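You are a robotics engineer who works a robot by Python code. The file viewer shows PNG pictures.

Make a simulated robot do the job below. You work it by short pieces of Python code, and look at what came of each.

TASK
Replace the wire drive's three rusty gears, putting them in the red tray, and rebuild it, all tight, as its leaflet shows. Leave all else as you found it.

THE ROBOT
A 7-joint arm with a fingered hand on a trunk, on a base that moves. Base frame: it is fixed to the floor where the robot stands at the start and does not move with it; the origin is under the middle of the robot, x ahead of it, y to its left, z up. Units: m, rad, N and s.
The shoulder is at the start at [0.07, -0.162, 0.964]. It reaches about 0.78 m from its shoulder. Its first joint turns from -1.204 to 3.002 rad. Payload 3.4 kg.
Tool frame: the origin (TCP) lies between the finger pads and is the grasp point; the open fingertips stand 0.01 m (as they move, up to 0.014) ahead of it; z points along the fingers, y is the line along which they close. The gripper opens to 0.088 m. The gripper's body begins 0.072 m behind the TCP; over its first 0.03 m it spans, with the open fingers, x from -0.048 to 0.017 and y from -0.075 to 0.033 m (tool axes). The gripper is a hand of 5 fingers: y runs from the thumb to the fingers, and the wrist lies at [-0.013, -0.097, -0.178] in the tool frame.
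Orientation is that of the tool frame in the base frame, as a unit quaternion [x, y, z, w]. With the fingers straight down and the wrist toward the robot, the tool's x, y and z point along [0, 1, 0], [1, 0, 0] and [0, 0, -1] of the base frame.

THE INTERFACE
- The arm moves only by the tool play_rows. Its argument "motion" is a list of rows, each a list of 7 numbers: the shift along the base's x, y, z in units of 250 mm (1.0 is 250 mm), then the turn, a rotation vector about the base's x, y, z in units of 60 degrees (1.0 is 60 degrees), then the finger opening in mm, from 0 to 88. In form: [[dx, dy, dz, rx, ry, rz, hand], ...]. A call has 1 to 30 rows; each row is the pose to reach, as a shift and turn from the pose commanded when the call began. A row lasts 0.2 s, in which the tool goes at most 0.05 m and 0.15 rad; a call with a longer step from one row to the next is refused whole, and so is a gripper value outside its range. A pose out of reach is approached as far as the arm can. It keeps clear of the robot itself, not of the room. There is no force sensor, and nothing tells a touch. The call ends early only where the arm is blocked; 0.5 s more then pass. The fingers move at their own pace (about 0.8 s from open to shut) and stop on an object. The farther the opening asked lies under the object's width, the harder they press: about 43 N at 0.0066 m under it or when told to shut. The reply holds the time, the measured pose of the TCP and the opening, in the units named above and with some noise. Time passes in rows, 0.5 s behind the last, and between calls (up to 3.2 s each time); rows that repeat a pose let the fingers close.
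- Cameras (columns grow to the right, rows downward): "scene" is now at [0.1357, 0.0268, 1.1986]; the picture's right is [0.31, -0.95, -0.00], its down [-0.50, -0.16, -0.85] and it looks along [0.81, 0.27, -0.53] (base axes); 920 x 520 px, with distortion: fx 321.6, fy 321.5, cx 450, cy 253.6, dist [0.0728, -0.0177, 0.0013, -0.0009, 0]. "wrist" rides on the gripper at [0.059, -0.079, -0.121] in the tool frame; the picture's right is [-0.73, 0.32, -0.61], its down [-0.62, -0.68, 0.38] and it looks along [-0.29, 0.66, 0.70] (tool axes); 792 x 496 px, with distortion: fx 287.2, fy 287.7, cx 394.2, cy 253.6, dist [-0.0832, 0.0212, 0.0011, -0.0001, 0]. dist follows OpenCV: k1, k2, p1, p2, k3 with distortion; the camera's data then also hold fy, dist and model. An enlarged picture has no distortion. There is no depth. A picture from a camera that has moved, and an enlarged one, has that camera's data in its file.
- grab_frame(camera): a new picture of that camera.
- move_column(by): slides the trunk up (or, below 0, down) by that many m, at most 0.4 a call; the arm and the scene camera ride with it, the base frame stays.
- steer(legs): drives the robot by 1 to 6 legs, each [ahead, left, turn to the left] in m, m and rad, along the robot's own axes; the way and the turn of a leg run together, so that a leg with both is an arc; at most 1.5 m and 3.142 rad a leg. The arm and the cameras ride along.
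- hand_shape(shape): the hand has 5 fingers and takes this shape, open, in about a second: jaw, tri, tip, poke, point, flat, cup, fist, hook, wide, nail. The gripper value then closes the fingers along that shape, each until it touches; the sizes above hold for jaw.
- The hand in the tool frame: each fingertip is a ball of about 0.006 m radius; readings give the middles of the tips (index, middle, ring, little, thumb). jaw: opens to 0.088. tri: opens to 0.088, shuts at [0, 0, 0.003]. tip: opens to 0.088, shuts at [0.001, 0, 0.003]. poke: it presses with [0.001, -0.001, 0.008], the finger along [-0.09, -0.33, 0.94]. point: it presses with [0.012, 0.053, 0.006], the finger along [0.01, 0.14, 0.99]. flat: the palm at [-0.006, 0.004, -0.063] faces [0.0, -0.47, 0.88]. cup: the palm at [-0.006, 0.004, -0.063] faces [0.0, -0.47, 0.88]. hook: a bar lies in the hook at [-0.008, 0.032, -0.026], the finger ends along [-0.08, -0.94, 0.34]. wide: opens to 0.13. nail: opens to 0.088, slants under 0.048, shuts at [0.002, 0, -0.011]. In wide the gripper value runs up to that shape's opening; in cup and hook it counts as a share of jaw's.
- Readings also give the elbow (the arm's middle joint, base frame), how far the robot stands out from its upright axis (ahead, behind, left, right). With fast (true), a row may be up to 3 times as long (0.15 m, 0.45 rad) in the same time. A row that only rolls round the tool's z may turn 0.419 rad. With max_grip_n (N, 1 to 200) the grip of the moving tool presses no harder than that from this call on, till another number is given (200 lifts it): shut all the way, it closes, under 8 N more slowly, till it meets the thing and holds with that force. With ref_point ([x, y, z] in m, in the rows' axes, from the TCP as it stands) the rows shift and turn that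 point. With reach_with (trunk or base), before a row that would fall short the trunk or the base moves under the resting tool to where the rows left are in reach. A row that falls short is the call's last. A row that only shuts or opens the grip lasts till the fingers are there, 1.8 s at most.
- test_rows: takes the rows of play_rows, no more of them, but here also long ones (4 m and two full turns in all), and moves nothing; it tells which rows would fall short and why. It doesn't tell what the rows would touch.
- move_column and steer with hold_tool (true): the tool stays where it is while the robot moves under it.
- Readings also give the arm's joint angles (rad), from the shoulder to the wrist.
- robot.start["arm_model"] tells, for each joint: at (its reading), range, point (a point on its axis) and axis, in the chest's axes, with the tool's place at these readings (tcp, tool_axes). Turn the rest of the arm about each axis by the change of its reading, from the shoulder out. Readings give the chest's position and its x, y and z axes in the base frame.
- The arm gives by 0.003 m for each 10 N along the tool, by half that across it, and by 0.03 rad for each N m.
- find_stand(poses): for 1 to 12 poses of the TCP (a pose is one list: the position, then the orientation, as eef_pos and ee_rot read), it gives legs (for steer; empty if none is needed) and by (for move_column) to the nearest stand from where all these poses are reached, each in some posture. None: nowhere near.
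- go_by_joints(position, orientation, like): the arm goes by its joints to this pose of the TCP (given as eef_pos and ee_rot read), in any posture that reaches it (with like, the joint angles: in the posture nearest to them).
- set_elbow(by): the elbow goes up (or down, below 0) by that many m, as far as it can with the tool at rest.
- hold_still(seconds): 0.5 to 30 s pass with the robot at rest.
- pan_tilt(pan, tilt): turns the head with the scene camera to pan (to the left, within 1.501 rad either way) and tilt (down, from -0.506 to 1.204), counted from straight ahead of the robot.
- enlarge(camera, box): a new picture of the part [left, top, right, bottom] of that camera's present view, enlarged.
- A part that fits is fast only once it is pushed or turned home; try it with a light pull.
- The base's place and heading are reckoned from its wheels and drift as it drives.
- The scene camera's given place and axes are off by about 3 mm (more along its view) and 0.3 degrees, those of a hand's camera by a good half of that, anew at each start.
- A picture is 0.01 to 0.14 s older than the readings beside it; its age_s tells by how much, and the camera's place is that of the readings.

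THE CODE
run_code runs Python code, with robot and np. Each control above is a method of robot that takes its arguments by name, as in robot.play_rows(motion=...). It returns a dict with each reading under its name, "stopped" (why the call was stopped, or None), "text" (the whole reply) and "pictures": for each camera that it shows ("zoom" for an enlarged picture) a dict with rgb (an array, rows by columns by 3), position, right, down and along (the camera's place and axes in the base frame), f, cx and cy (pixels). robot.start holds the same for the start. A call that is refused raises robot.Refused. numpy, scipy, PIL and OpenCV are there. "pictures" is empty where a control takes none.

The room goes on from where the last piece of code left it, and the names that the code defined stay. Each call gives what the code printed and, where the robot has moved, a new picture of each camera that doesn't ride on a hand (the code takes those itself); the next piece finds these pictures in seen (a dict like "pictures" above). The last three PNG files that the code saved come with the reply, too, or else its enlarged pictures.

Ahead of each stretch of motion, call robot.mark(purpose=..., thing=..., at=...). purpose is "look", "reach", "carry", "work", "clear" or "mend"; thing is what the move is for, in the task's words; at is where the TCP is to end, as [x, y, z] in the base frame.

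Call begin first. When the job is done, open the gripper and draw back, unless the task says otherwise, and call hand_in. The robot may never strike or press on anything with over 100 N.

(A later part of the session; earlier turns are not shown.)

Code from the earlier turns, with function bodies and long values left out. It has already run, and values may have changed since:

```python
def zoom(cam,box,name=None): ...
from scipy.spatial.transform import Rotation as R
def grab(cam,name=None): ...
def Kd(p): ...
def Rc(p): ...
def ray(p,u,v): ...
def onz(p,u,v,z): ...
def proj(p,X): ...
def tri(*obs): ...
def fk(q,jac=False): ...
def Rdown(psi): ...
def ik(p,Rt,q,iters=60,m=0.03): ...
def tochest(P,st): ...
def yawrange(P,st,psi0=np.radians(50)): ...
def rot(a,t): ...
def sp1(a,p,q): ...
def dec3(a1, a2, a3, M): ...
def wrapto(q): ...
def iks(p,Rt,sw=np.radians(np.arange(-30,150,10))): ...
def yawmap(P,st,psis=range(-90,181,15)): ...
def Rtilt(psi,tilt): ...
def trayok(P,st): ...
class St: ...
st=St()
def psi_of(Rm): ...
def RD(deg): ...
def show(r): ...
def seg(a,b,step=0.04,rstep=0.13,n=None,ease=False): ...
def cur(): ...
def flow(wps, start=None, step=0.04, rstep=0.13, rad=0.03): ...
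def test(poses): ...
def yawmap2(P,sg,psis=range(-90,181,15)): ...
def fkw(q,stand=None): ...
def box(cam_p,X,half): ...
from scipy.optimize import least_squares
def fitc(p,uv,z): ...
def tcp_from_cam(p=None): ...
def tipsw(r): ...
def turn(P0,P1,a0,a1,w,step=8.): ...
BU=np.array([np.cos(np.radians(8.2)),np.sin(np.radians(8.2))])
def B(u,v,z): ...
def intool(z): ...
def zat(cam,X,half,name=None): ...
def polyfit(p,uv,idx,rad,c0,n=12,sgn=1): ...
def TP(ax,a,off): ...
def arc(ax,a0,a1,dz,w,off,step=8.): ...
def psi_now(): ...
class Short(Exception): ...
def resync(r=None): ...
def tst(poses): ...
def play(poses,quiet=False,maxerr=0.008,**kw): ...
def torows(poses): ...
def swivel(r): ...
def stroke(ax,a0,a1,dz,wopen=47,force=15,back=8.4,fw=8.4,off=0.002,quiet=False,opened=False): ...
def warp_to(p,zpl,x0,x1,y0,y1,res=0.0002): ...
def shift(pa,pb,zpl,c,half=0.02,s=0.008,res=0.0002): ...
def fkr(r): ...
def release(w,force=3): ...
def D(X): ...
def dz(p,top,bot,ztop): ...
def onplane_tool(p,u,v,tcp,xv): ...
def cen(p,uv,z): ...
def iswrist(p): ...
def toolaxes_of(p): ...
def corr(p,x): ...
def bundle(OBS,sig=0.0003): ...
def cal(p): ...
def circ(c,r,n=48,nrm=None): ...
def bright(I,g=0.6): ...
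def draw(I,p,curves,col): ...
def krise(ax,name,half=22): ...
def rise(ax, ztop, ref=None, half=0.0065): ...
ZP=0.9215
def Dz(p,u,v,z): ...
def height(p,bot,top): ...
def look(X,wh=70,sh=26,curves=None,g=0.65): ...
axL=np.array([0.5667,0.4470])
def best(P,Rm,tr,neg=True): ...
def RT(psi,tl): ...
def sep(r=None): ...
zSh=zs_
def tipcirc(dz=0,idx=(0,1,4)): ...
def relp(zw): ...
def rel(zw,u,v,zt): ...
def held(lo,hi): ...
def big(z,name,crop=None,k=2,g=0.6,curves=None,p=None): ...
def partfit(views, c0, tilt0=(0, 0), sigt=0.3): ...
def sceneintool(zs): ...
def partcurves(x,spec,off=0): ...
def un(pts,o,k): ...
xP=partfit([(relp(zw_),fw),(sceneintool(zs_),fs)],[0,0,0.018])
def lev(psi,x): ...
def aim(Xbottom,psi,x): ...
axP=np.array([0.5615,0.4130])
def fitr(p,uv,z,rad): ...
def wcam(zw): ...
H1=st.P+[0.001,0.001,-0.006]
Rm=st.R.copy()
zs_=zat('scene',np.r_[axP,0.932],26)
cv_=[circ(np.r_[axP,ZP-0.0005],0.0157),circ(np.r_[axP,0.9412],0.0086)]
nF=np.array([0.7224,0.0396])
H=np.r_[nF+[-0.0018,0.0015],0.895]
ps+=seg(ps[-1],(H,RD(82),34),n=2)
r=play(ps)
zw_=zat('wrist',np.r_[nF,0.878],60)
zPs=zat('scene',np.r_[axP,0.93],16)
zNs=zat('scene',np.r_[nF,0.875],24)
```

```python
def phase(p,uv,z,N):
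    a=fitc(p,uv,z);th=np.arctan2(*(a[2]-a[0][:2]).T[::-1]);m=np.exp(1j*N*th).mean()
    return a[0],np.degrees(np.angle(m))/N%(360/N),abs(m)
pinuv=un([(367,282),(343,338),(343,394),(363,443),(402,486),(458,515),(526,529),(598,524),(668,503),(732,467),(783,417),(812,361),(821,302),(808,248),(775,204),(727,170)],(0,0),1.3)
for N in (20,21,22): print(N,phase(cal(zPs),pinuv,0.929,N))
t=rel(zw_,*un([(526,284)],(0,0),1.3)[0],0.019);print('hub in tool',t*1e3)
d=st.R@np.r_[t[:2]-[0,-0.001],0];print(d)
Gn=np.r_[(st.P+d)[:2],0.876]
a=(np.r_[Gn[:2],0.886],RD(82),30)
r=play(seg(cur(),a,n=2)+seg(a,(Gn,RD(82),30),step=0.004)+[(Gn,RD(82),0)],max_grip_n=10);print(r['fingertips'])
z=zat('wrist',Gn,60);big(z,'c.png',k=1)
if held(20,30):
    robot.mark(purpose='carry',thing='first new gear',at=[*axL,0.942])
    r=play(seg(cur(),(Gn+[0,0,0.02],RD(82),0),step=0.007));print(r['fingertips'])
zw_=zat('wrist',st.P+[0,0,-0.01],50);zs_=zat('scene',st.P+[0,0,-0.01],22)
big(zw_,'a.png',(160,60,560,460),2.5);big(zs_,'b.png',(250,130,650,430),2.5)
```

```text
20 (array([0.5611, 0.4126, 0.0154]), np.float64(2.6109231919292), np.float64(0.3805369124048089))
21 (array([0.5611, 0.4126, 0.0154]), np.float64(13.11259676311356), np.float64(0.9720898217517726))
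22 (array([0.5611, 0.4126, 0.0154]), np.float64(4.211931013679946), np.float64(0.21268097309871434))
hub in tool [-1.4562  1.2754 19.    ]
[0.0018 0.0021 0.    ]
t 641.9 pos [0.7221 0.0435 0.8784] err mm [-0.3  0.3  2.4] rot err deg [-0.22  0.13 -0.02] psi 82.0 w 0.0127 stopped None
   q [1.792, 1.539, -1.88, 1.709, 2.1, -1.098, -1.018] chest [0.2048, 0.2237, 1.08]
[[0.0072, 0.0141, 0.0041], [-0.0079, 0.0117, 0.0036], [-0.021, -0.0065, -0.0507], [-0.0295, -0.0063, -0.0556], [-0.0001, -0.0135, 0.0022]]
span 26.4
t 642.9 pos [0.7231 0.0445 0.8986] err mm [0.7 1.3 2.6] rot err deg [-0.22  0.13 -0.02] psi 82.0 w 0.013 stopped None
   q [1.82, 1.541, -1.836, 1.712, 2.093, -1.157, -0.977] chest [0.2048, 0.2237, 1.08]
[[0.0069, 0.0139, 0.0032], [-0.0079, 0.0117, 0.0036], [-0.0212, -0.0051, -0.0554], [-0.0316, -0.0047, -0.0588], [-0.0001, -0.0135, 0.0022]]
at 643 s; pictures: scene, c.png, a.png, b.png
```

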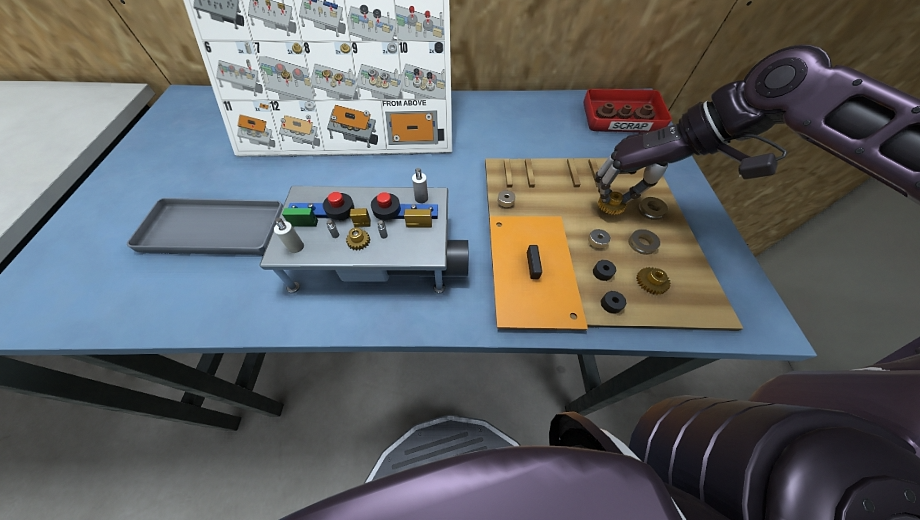

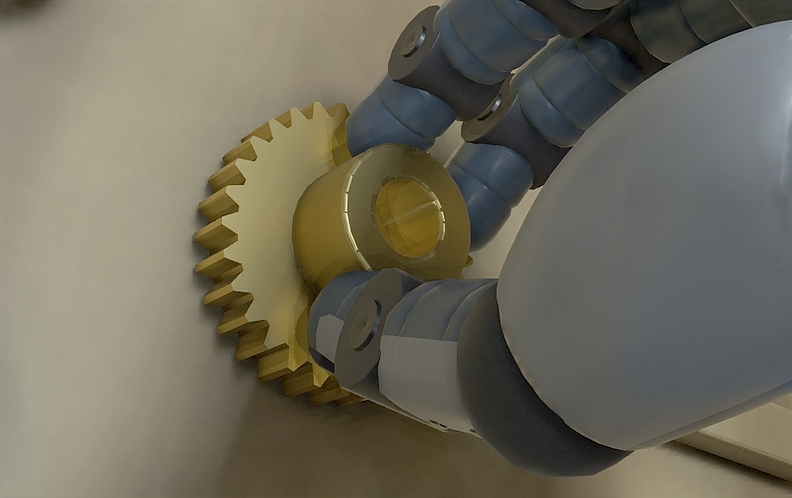

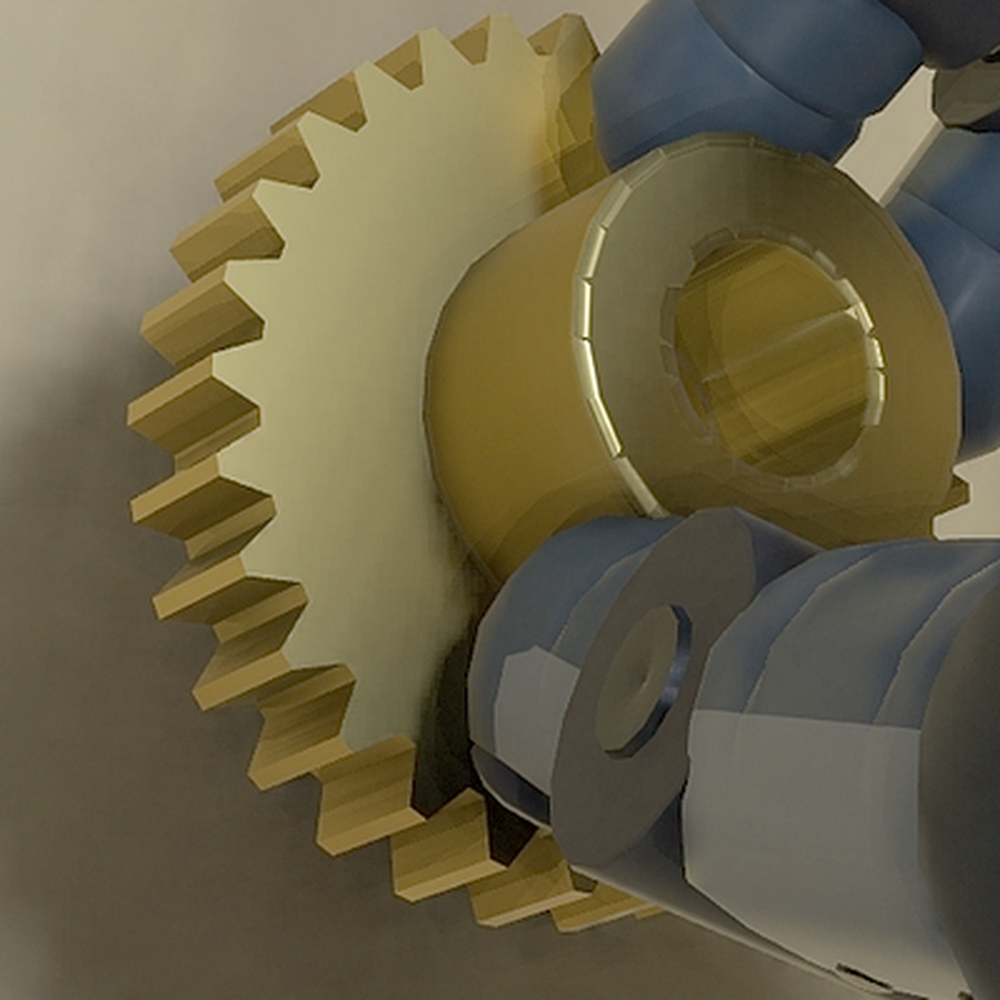

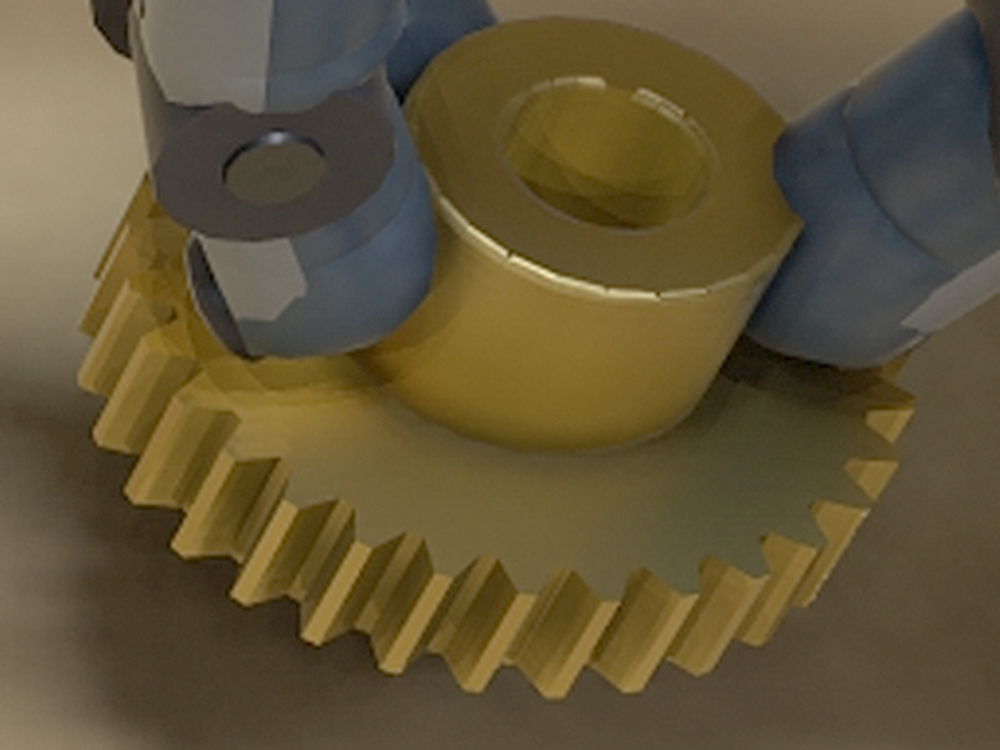

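```python
o=(160,60)
wb=un([(217,186),(172,252),(142,327),(129,412),(133,507),(156,606),(197,699),(253,781),(324,847),(405,896),(487,924),(567,930)],o,2.5)
wt=un([(572,15),(497,15),(428,30),(363,65),(305,118),(258,189),(226,270),(213,365),(219,463),(245,565),(286,662),(346,745),(419,816),(502,864)],o,2.5)
RG=0.0210
fw=[(RG,0,wb),(RG,0.008,wt),(0.0104,0.0198,un([(625,178),(595,228),(574,290),(576,345),(590,400),(615,460),(735,133),(830,165),(905,232),(945,310),(961,400)],o,2.5)),(0.0104,0.008,un([(424,400),(432,330),(470,265),(440,500)],o,2.5)),(0,0.02,un([(772,358)],o,2.5))]
o=(250,130)
fs=[(RG,0,un([(82,386),(98,445),(131,499),(180,553),(238,601),(310,642),(389,672),(472,690),(554,696),(630,691),(699,672),(756,644)],o,2.5)),
 (RG,0.008,un([(290,503),(360,545),(440,575),(524,595),(608,601),(688,595),(757,577),(812,548),(862,510),(894,462),(914,402)],o,2.5)),
 (0.0104,0.0198,un([(440,50),(550,17),(660,35),(740,85),(800,235),(720,292),(620,298),(520,265),(440,205)],o,2.5)),(0,0.02,un([(610,155)],o,2.5))]
xw=partfit([(relp(zw_),fw)],[0,0,0.02]);xs=partfit([(sceneintool(zs_),fs)],[0,0,0.02]);xG=partfit([(relp(zw_),fw),(sceneintool(zs_),fs)],[0,0,0.02])
def toothphase(p,x,sets,N):
    A=R.from_rotvec([x[3],x[4],0]).as_matrix();n=A[:,2];th=[]
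    for h,uv in sets:
        c=x[:3]-h*n
        for u,v in uv:
            o_,d=ray(p,u,v);X=o_+d*((c-o_)@n)/(d@n);l=A.T@(X-c);th.append(np.arctan2(l[0],l[1]))   # angle from tool y toward tool x = anticlockwise seen from above
    m=np.exp(1j*N*np.array(th)).mean();return np.degrees(np.angle(m))/N,abs(m)
for N in (28,29,30,31): print(N,toothphase(relp(zw_),xG,[(0,wb),(0.008,wt)],N))
zGh,zGhs=zw_,zs_
```

```text
bottom mm [ 1.4 -0.4 18. ] tilt deg [ 1.4 -1.2] +- [0.1 0.2 0.3 0.4 0.3] offs [] rms 1.43
bottom mm [ 7.3  1.3 14.3] tilt deg [-0.3 -1.6] +- [0.9 0.4 0.9 0.4 0.4] offs [] rms 1.09
bottom mm [ 1.4 -0.3 17.9] tilt deg [ 0.8 -1.4] +- [0.1 0.1 0.2 0.3 0.3] offs [ 4.1  0.6 -1.8] rms 1.41
28 (np.float64(-4.3355256680676515), np.float64(0.11876158548658555))
29 (np.float64(4.073853357103206), np.float64(0.3941301853115529))
30 (np.float64(-3.556039476213229), np.float64(0.8932647442236614))
31 (np.float64(0.6857424500423106), np.float64(0.8804506477794354))
at 643 s; pictures: none, as the robot has not moved
```

```python
def partfit(views,c0,tilt0=(0,0),sigt=0.3,zfix=None):
    nv=len(views)
    def res(x):
        out=[];A=R.from_rotvec([x[3],x[4],0]).as_matrix();k_=1+x[-1]
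        for i,(p,feats) in enumerate(views):
            c=x[:3]+(x[5+3*(i-1):8+3*(i-1)] if i else 0)
            for rad,h,uv in feats:
                h=h*k_;rad=rad*k_
                if rad==0: out+=list(proj(p,c+A@[0,0,-h])-np.array(uv[0]));continue
                P=proj(p,c+circ([0,0,-h],rad,360)@A.T)
                for q in np.array(uv,float):
                    k=np.argmin(np.linalg.norm(P-q,axis=1))%360;tn=P[k+1]-P[k-1 if k else -2];n=np.array([tn[1],-tn[0]]);n/=np.linalg.norm(n);out.append((q-P[k])@n)
        return np.r_[out,x[3:5]/sigt,x[5:-1]/0.001,(x[-1]/0.0001 if zfix is None else (x[2]-zfix)/0.00005),x[-1]/0.02]
    s=least_squares(res,np.r_[c0,tilt0,np.zeros(3*(nv-1)+1)],x_scale=np.r_[[1e-3]*3,.02,.02,[1e-3]*(3*(nv-1)),0.01],loss='soft_l1',f_scale=1.5)
    print('bottom mm',np.round(s.x[:3]*1e3,1),'tilt deg',np.round(np.degrees(s.x[3:5]),1),'offs',np.round(s.x[5:-1]*1e3,1),'scale',round(1+s.x[-1],3),'rms',round(float(np.sqrt(np.mean(s.fun**2))),2))
    return s.x
xG=partfit([(relp(zw_),fw),(sceneintool(zs_),fs)],[0,0,0.021],zfix=0.0212)
print([ (N,toothphase(relp(zw_),xG,[(0,wb[4:]),(0.008,wt[7:])],N),toothphase(relp(zw_),xG,[(0,wb[:5]),(0.008,wt[:7])],N)) for N in (30,31)])
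zz=zat('scene',[0.596,-0.007,0.868],20);big(zz,'c.png',k=1.2)
axL=np.array([0.5664,0.4469]);axR=np.array([0.5753,0.3811])
H,Rm=aim(np.r_[axL,0.961],103.7,xG)
ps=flow([(st.P+[0,0,0.07],RD(84),0),(np.array([0.64,0.21,1.025]),lev(95,xG),0),(np.r_[H[:2],1.025],Rm,0),(H+[0,0,0.012],Rm,0)],step=0.035,rad=0.04)
ps+=seg(ps[-1],(H,Rm,0),n=3)
r=play(ps);print(r['fingertips']);held(20,30)
zw_=zat('wrist',st.P+[0,0,-0.028],58);zs_=zat('scene',st.P+[0,0,-0.032],30)
big(zw_,'a.png',k=1.5,curves=partcurves(xG,[(RG*(1+xG[-1]),0),(0.0104*(1+xG[-1]),0.02*(1+xG[-1]))]),p=relp(zw_));big(zs_,'b.png',k=1.3)
```

```text
bottom mm [ 0.1  1.6 21.2] tilt deg [ 0.6 -1.2] offs [-0.7 -3.3  0.7] scale 1.02 rms 1.43
[(30, (np.float64(-3.908633775631257), np.float64(0.984091766791219)), (np.float64(-2.938209344334306), np.float64(0.9125558125868206))), (31, (np.float64(1.4328932611011587), np.float64(0.9102603294002668)), (np.float64(-0.1340418191918195), np.float64(0.8922250415029931)))]
t 647.0 pos [0.5681 0.4457 0.982 ] err mm [2.  1.  0.8] rot err deg [-0.23  0.16 -0.48] psi 103.2 w 0.0124 stopped None
   q [1.934, 0.499, -1.752, 1.901, 1.939, -0.82, -0.07] chest [0.207, 0.2248, 1.0832]
[[0.0071, 0.0128, 0.0022], [-0.0064, 0.0113, 0.0038], [-0.0213, -0.0028, -0.0555], [-0.0316, -0.0047, -0.0588], [-0.0001, -0.0135, 0.0022]]
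span 25.6
at 647 s; pictures: scene, c.png, a.png, b.png
```

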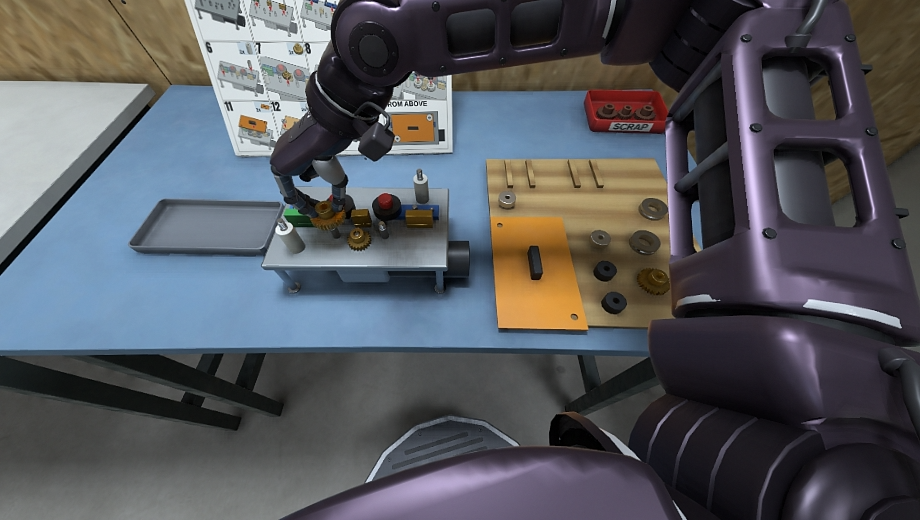

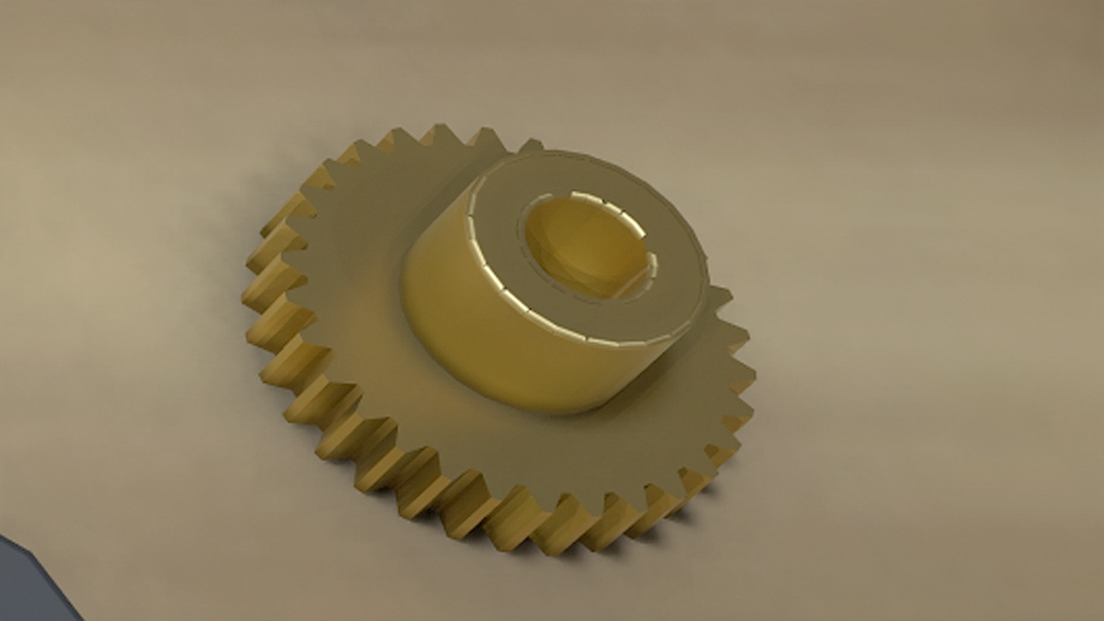

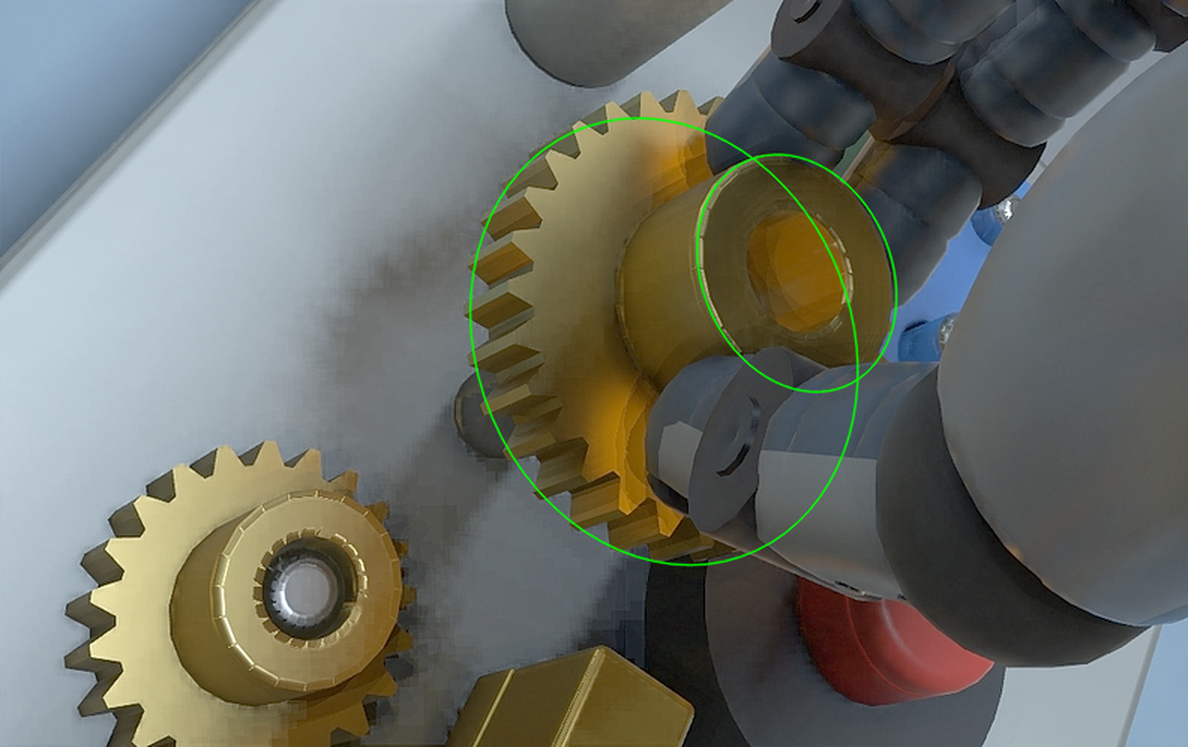

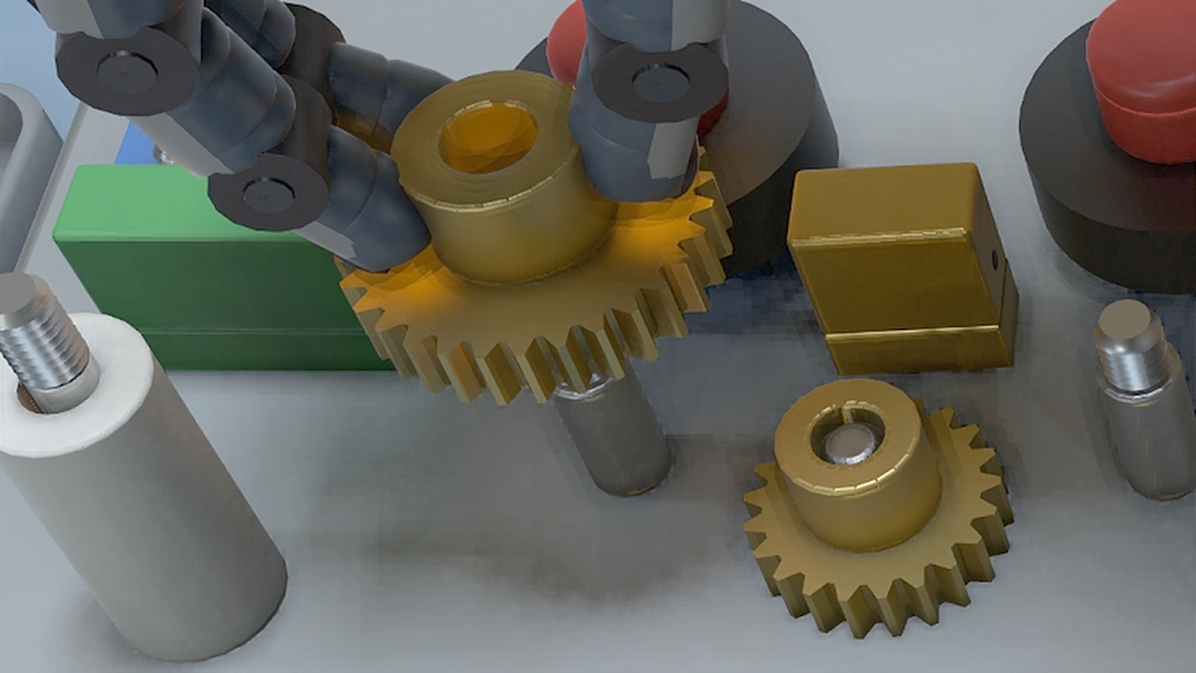

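```python
a,b=zw_['tcp'];print('tcp',a,st.last['eef_pos'])
gb=a+b@xG[:3];print('gear bottom (wrist frame)',gb)
wbu=un([(484,221),(469,265),(466,312),(469,360),(484,408),(506,452),(537,492),(575,525),(615,547),(656,559)],(0,0),1.5)
gw=fitr(wcam(zw_),wbu,gb[2],RG*1.02);print('gear by teeth',gw)
shw=fitr(wcam(zw_),un([(454,410),(458,435),(472,452),(490,458),(462,383)],(0,0),1.5),0.921,0.005);print('shaft (wrist)',shw,'delta',(shw[0]-gw[0])*1e3)
pw=onz(wcam(zw_),*un([(305,590)],(0,0),1.5)[0],0.939);print('via pinion',(pw[:2]+axL-np.array([0.5614,0.4129])-gw[0])*1e3)
shs=fitr(cal(zs_),un([(597,485),(612,494),(635,495),(660,484),(672,462)],(0,0),1.3),0.921,0.005);print('shaft (scene)',shs)
uv=un([(403,376),(434,393),(468,402),(504,405),(543,401),(582,392),(618,378),(652,359),(682,336),(705,310),(722,283),(731,253)],(0,0),1.3)
for z in (0.960,0.961,0.962):
    g=fitc(cal(zs_),uv,z)[0];print(z,g,'delta',(shs[0]-g[:2])*1e3,'top',onz(cal(zs_),*un([(488,137)],(0,0),1.3)[0],z+0.02))
def tang(p,uv,z,c): X=np.array([onz(p,u,v,z) for u,v in uv])[:,:2]-c;return np.degrees(np.arctan2(X[:,1],X[:,0]))
t=tang(wcam(zw_),wbu,gb[2],gw[0]);print('wrist',np.round(t%360,1),np.round((t+98.2)%12,1))
g=fitc(cal(zs_),uv,0.961)[0];t=tang(cal(zs_),uv,0.961,g[:2]);print('scene',np.round(t%360,1),np.round((t+98.2)%12,1))
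print(fitc(cal(zz),un([(441,124),(397,129),(358,141),(326,161),(303,187),(287,220),(282,259),(287,299),(302,338),(326,378),(358,415),(398,451),(443,481)][:9]+[(755,375),(749,335),(732,295),(752,414),(738,448)],(0,0),1.2),0.865)[0],np.diff(tang(cal(zz),un([(487,128),(441,124),(397,129),(358,141),(326,161),(303,187),(287,220),(282,259),(287,299),(302,338)],(0,0),1.2),0.865,np.array([0.5962,-0.0072]))%360))
```

```text
tcp [0.5687 0.4453 0.9825] [0.5681, 0.4457, 0.982]
gear bottom (wrist frame) [0.5677 0.4469 0.9613]
gear by teeth (array([0.5672, 0.4467]), np.float64(0.13))
shaft (wrist) (array([0.5675, 0.4484]), np.float64(0.14)) delta [0.2885 1.6556]
via pinion [-0.4108  1.1058]
shaft (scene) (array([0.5671, 0.4473]), np.float64(0.11))
0.96 [0.5676 0.4463 0.0215] delta [-0.4795  0.9996] top [0.568  0.4465 0.98  ]
0.961 [0.5668 0.4457 0.0214] delta [0.2917 1.6037] top [0.5672 0.4459 0.981 ]
0.962 [0.566  0.4451 0.0213] delta [1.0628 2.2079] top [0.5663 0.4452 0.982 ]
wrist [200.1 212.2 223.8 235.2 246.8 258.1 270.  282.1 293.7 305.1] [10.3 10.4 10.   9.4  9.   8.3  8.2  8.3  7.9  7.3]
scene [153.  165.7 177.1 188.2 199.6 211.2 222.4 233.9 245.5 256.9 268.1 280.1] [11.2 11.9 11.3 10.4  9.8  9.4  8.6  8.1  7.7  7.1  6.3  6.3]
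[ 0.5948 -0.0064  0.0209] [-347.5589   12.8004   12.4828   12.327    11.7734   12.3058   12.4267
   11.639    10.8571]
at 647 s; pictures: none, as the robot has not moved
```

```python
Rm=lev(102.2,xG);H1=st.P+[-0.0005,0.0013,-0.005]
r=play(seg(cur(),(H1,Rm,0),n=2)+seg((H1,Rm,0),(np.r_[H1[:2],0.9535],Rm,0),step=0.0028),maxerr=0.012);print(r['fingertips'])
zw_=zat('wrist',st.P+[0,0,-0.018],58);zs_=zat('scene',np.r_[(axL+axP)/2,0.935],28)
big(zw_,'a.png',k=1.3,curves=partcurves(xG,[(RG*1.02,0),(0.0106,0.0204)]),p=relp(zw_));big(zs_,'b.png',k=1.3)
```

```text
t 649.4 pos [0.567  0.4466 0.9625] err mm [1.4 0.6 9. ] rot err deg [ 0.25 -0.13 -0.14] psi 102.1 w 0.0143 stopped None
   q [1.906, 0.494, -1.787, 1.925, 1.855, -0.764, -0.009] chest [0.2055, 0.2235, 1.0816]
[[0.0071, 0.0128, 0.0022], [-0.0064, 0.0113, 0.0038], [-0.0213, -0.0028, -0.0555], [-0.0316, -0.0047, -0.0588], [0.0011, -0.0134, 0.0023]]
at 649 s; pictures: scene, a.png, b.png
```

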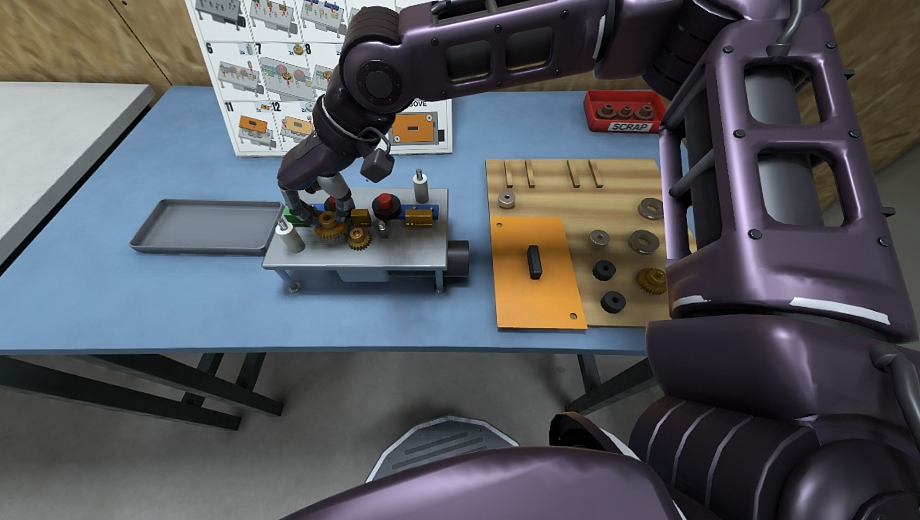

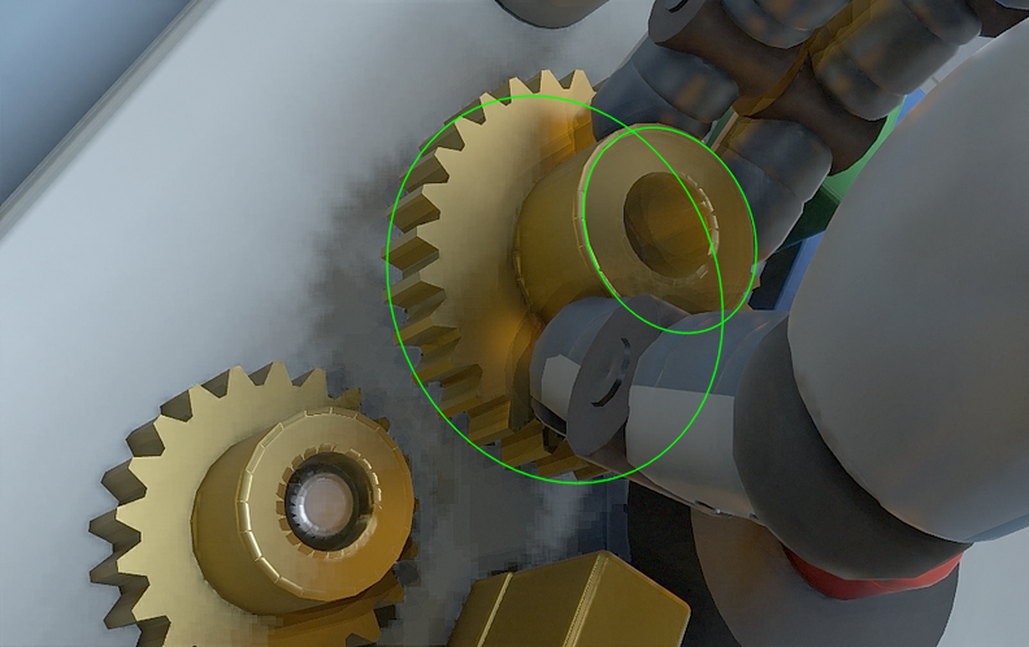

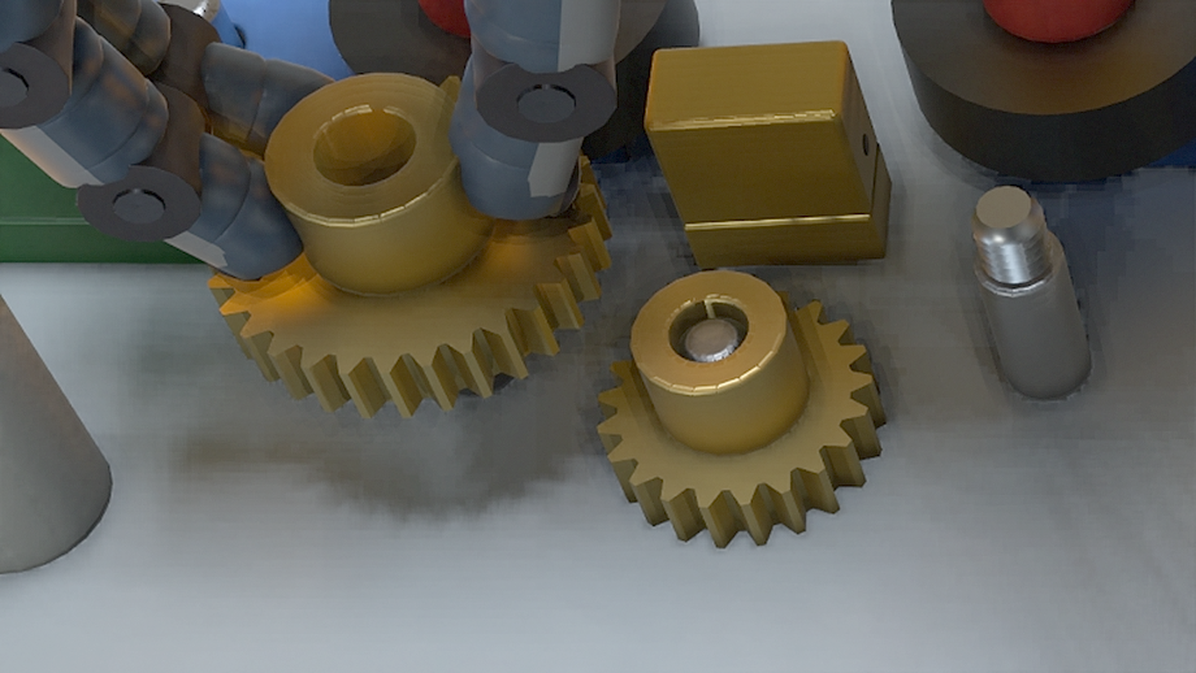

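```python
wbu=un([(391,213),(383,256),(386,300),(398,343),(421,383),(444,414),(475,445),(506,468)],(0,0),1.3)
pw=onz(wcam(zw_),*un([(321,503)],(0,0),1.3)[0],0.939);off=axL-np.array([0.5614,0.4129])
ps_=onz(cal(zs_),*un([(712,335)],(0,0),1.3)[0],0.939);print(pw,ps_)
uv=un([(271,380),(298,398),(332,411),(369,417),(407,417),(448,409),(487,396),(522,377),(554,354),(578,327),(597,297),(609,266)],(0,0),1.3)
for z in (0.9405,0.9413,0.942):
    gw=fitr(wcam(zw_),wbu,z,0.0214);g=fitr(cal(zs_),uv,z,0.0214)
    print(z,'wrist delta',(pw[:2]+off-gw[0])*1e3,'scene delta',(np.array([0.5667,0.4471])-g[0])*1e3,'tops',(pw[:2]+off-onz(wcam(zw_),*un([(669,225)],(0,0),1.3)[0],z+0.0204)[:2])*1e3,(np.array([0.5667,0.4471])-onz(cal(zs_),*un([(364,145)],(0,0),1.3)[0],z+0.0204)[:2])*1e3)
big(zat('wrist',np.r_[axL+0.02*BU,0.945],35),'a.png',k=1.2,g=0.5)
big(zat('scene',np.r_[axL+0.02*BU,0.945],18),'b.png',k=1.2,g=0.5)
```

```text
[0.5607 0.4132 0.939 ] [0.5621 0.4131 0.939 ]
0.9405 wrist delta [ 0.2609 -1.4121] scene delta [ 0.602  -0.6836] tops [ 0.3944 -1.2946] [ 0.5842 -0.7265]
0.9413 wrist delta [ 0.4263 -1.0057] scene delta [ 1.132  -0.2556] tops [ 0.6423 -0.676 ] [ 1.2025 -0.2355]
0.942 wrist delta [ 0.5711 -0.6501] scene delta [1.5957 0.119 ] tops [ 0.8592 -0.1347] [1.7435 0.1942]
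at 649 s; pictures: a.png, b.png
```

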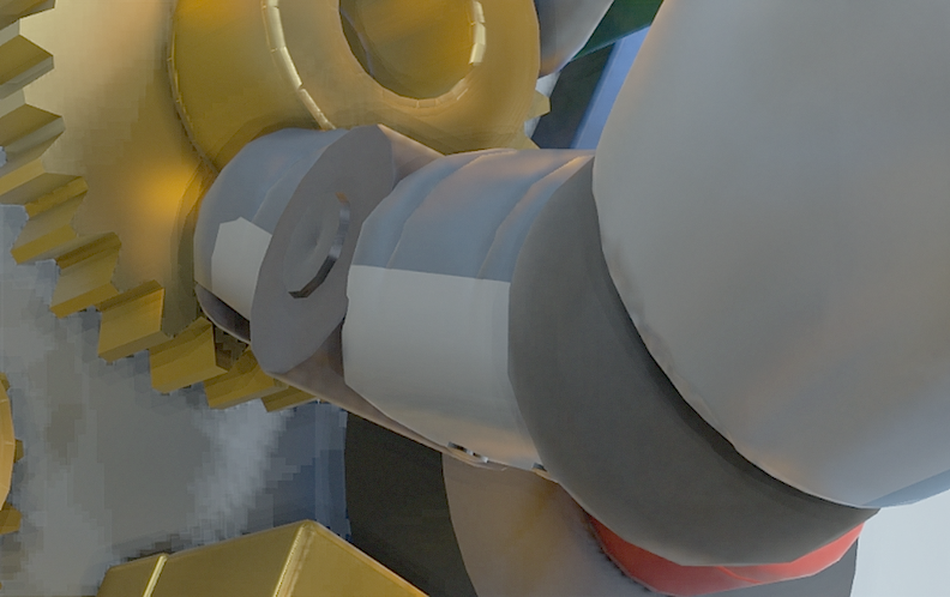

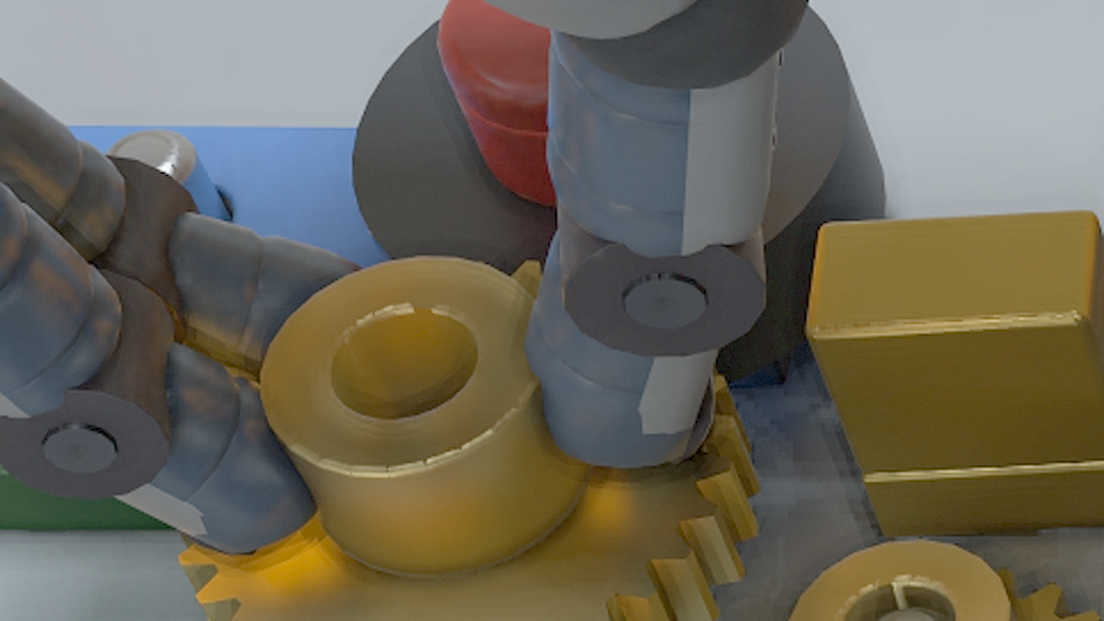

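```python
P0=st.P.copy();c=np.r_[P0[:2]+[0.0011,-0.0008],0.9598]
ps=[(np.r_[P0[:2],0.957],Rm,0),(np.r_[P0[:2],0.9605],Rm,0),(c,Rm,0),(c+[0,0,-0.001],Rm,0)]+seg((c+[0,0,-0.001],Rm,0),(np.r_[c[:2],0.9545],Rm,0),step=0.0015)
r=play(ps,maxerr=0.012);print(r['fingertips'])
zw_=zat('wrist',st.P+[0,0,-0.018],58);zs_=zat('scene',np.r_[(axL+axP)/2,0.935],28)
big(zw_,'a.png',k=1.3,curves=partcurves(xG,[(RG*1.02,0),(0.0106,0.0204)]),p=relp(zw_));big(zs_,'b.png',k=1.3)
```

```text
t 651.0 pos [0.5666 0.4453 0.9625] err mm [-0.1  0.1  8. ] rot err deg [ 0.25 -0.13 -0.14] psi 102.1 w 0.0137 stopped None
   q [1.901, 0.496, -1.784, 1.923, 1.855, -0.768, -0.012] chest [0.2052, 0.2234, 1.0816]
[[0.0071, 0.0128, 0.0022], [-0.0071, 0.0105, 0.0016], [-0.0213, -0.0028, -0.0555], [-0.0316, -0.0047, -0.0588], [-0.0003, -0.0131, 0.0018]]
at 651 s; pictures: scene, a.png, b.png
```

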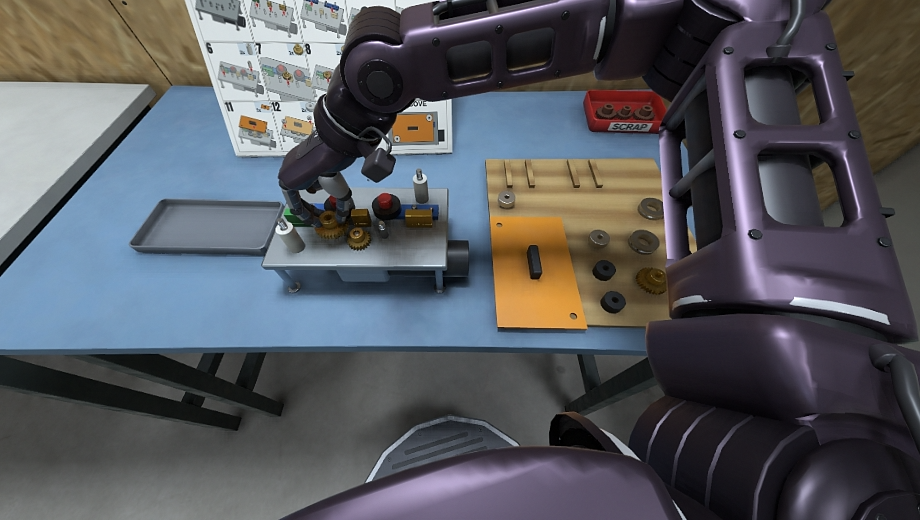

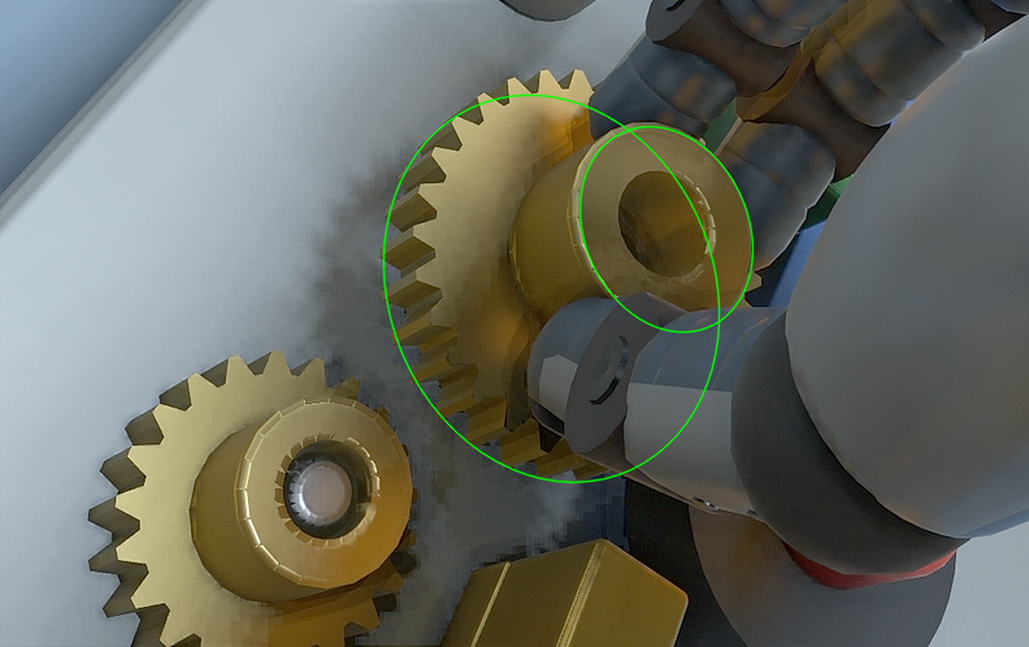

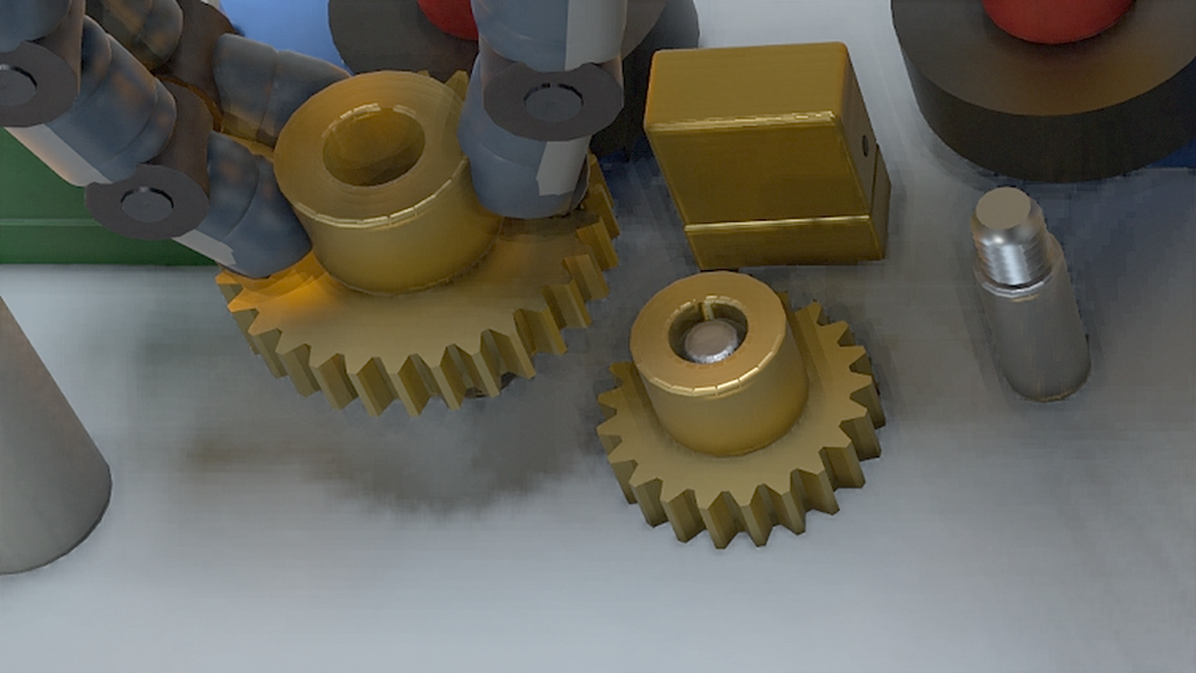

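```python
big(zSh,'a.png',(170,160,340,370),4.5)
big(zs_,'b.png',(720,125,860,320),4.5)
big(zSh,'c.png',(680,165,820,370),4.5)
```

```text
at 651 s; pictures: a.png, b.png, c.png
```

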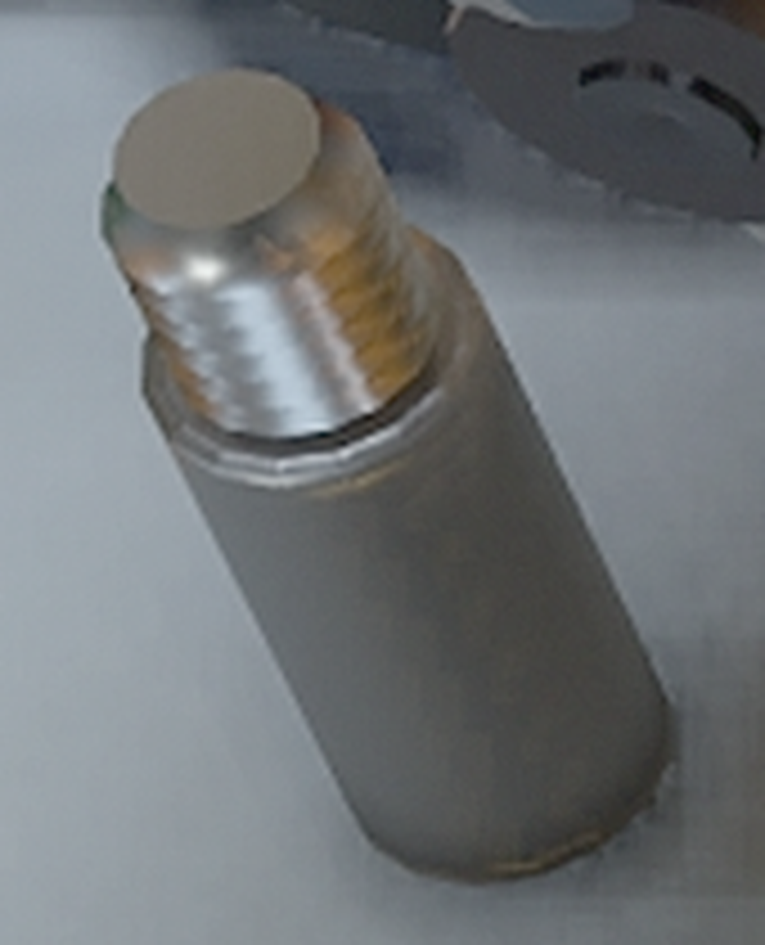

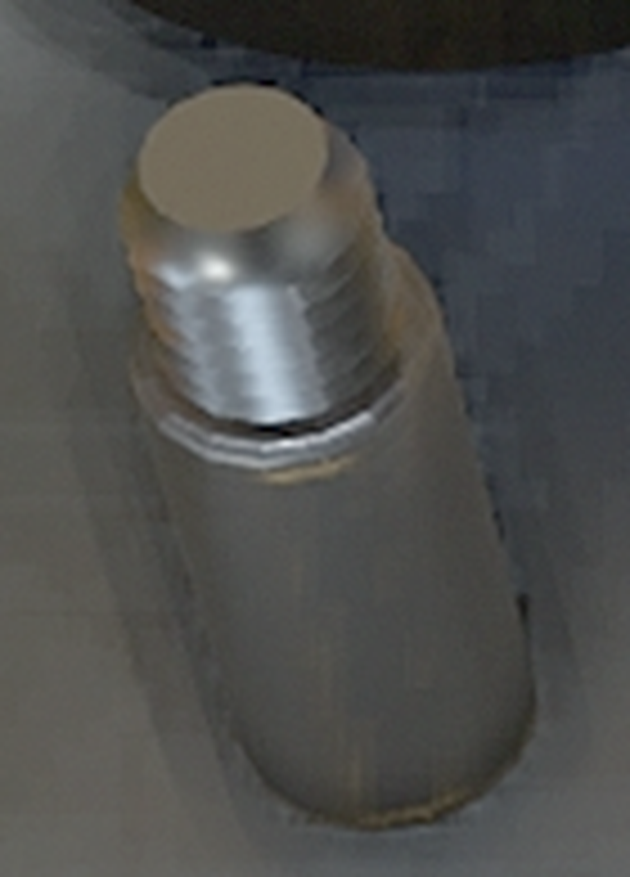

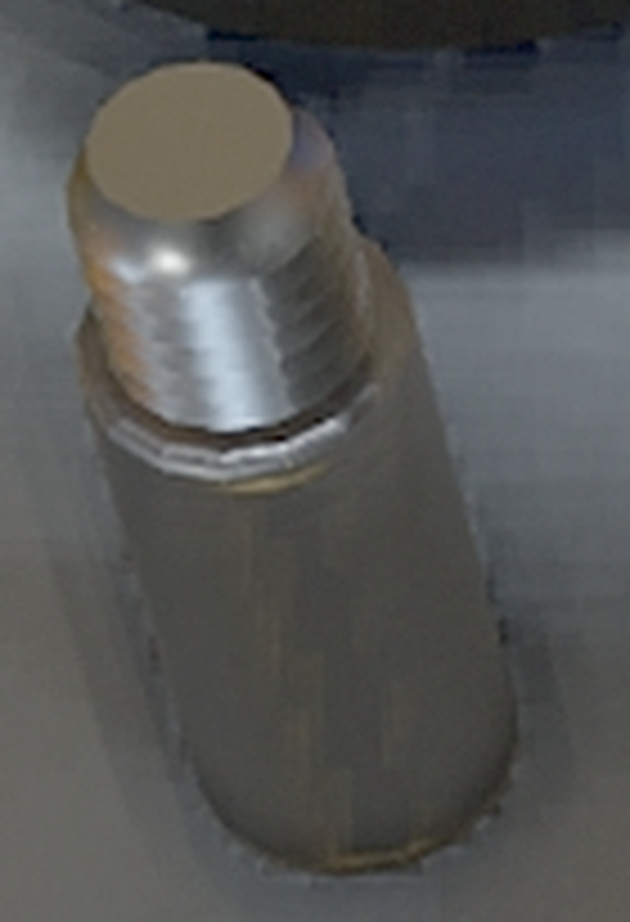

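```python
zz_=0.941
cL=fitr(cal(zSh),un([(175,385),(210,425),(280,440),(350,425),(410,390),(437,345)],(170,160),4.5),zz_,0.004)
cR0=fitr(cal(zSh),un([(115,385),(160,420),(230,435),(300,418),(350,388),(375,345)],(680,165),4.5),zz_,0.004)
cR1=fitr(cal(zs_),un([(165,380),(205,413),(272,427),(335,410),(380,380),(402,342)],(720,125),4.5),zz_,0.004)
print(cL,cR0,cR1)
print('tops',onz(cal(zSh),*un([(216,148)],(170,160),4.5)[0],0.951),onz(cal(zSh),*un([(189,141)],(680,165),4.5)[0],0.951),onz(cal(zs_),*un([(233,157)],(720,125),4.5)[0],0.951))
big(zs_,'a.png',(150,100,490,330),3.5)
```

```text
(array([0.5674, 0.4477]), np.float64(0.08)) (array([0.5763, 0.3816]), np.float64(0.11)) (array([0.5763, 0.3815]), np.float64(0.06))
tops [0.5664 0.447  0.951 ] [0.5754 0.3812 0.951 ] [0.5753 0.381  0.951 ]
at 651 s; pictures: a.png
```

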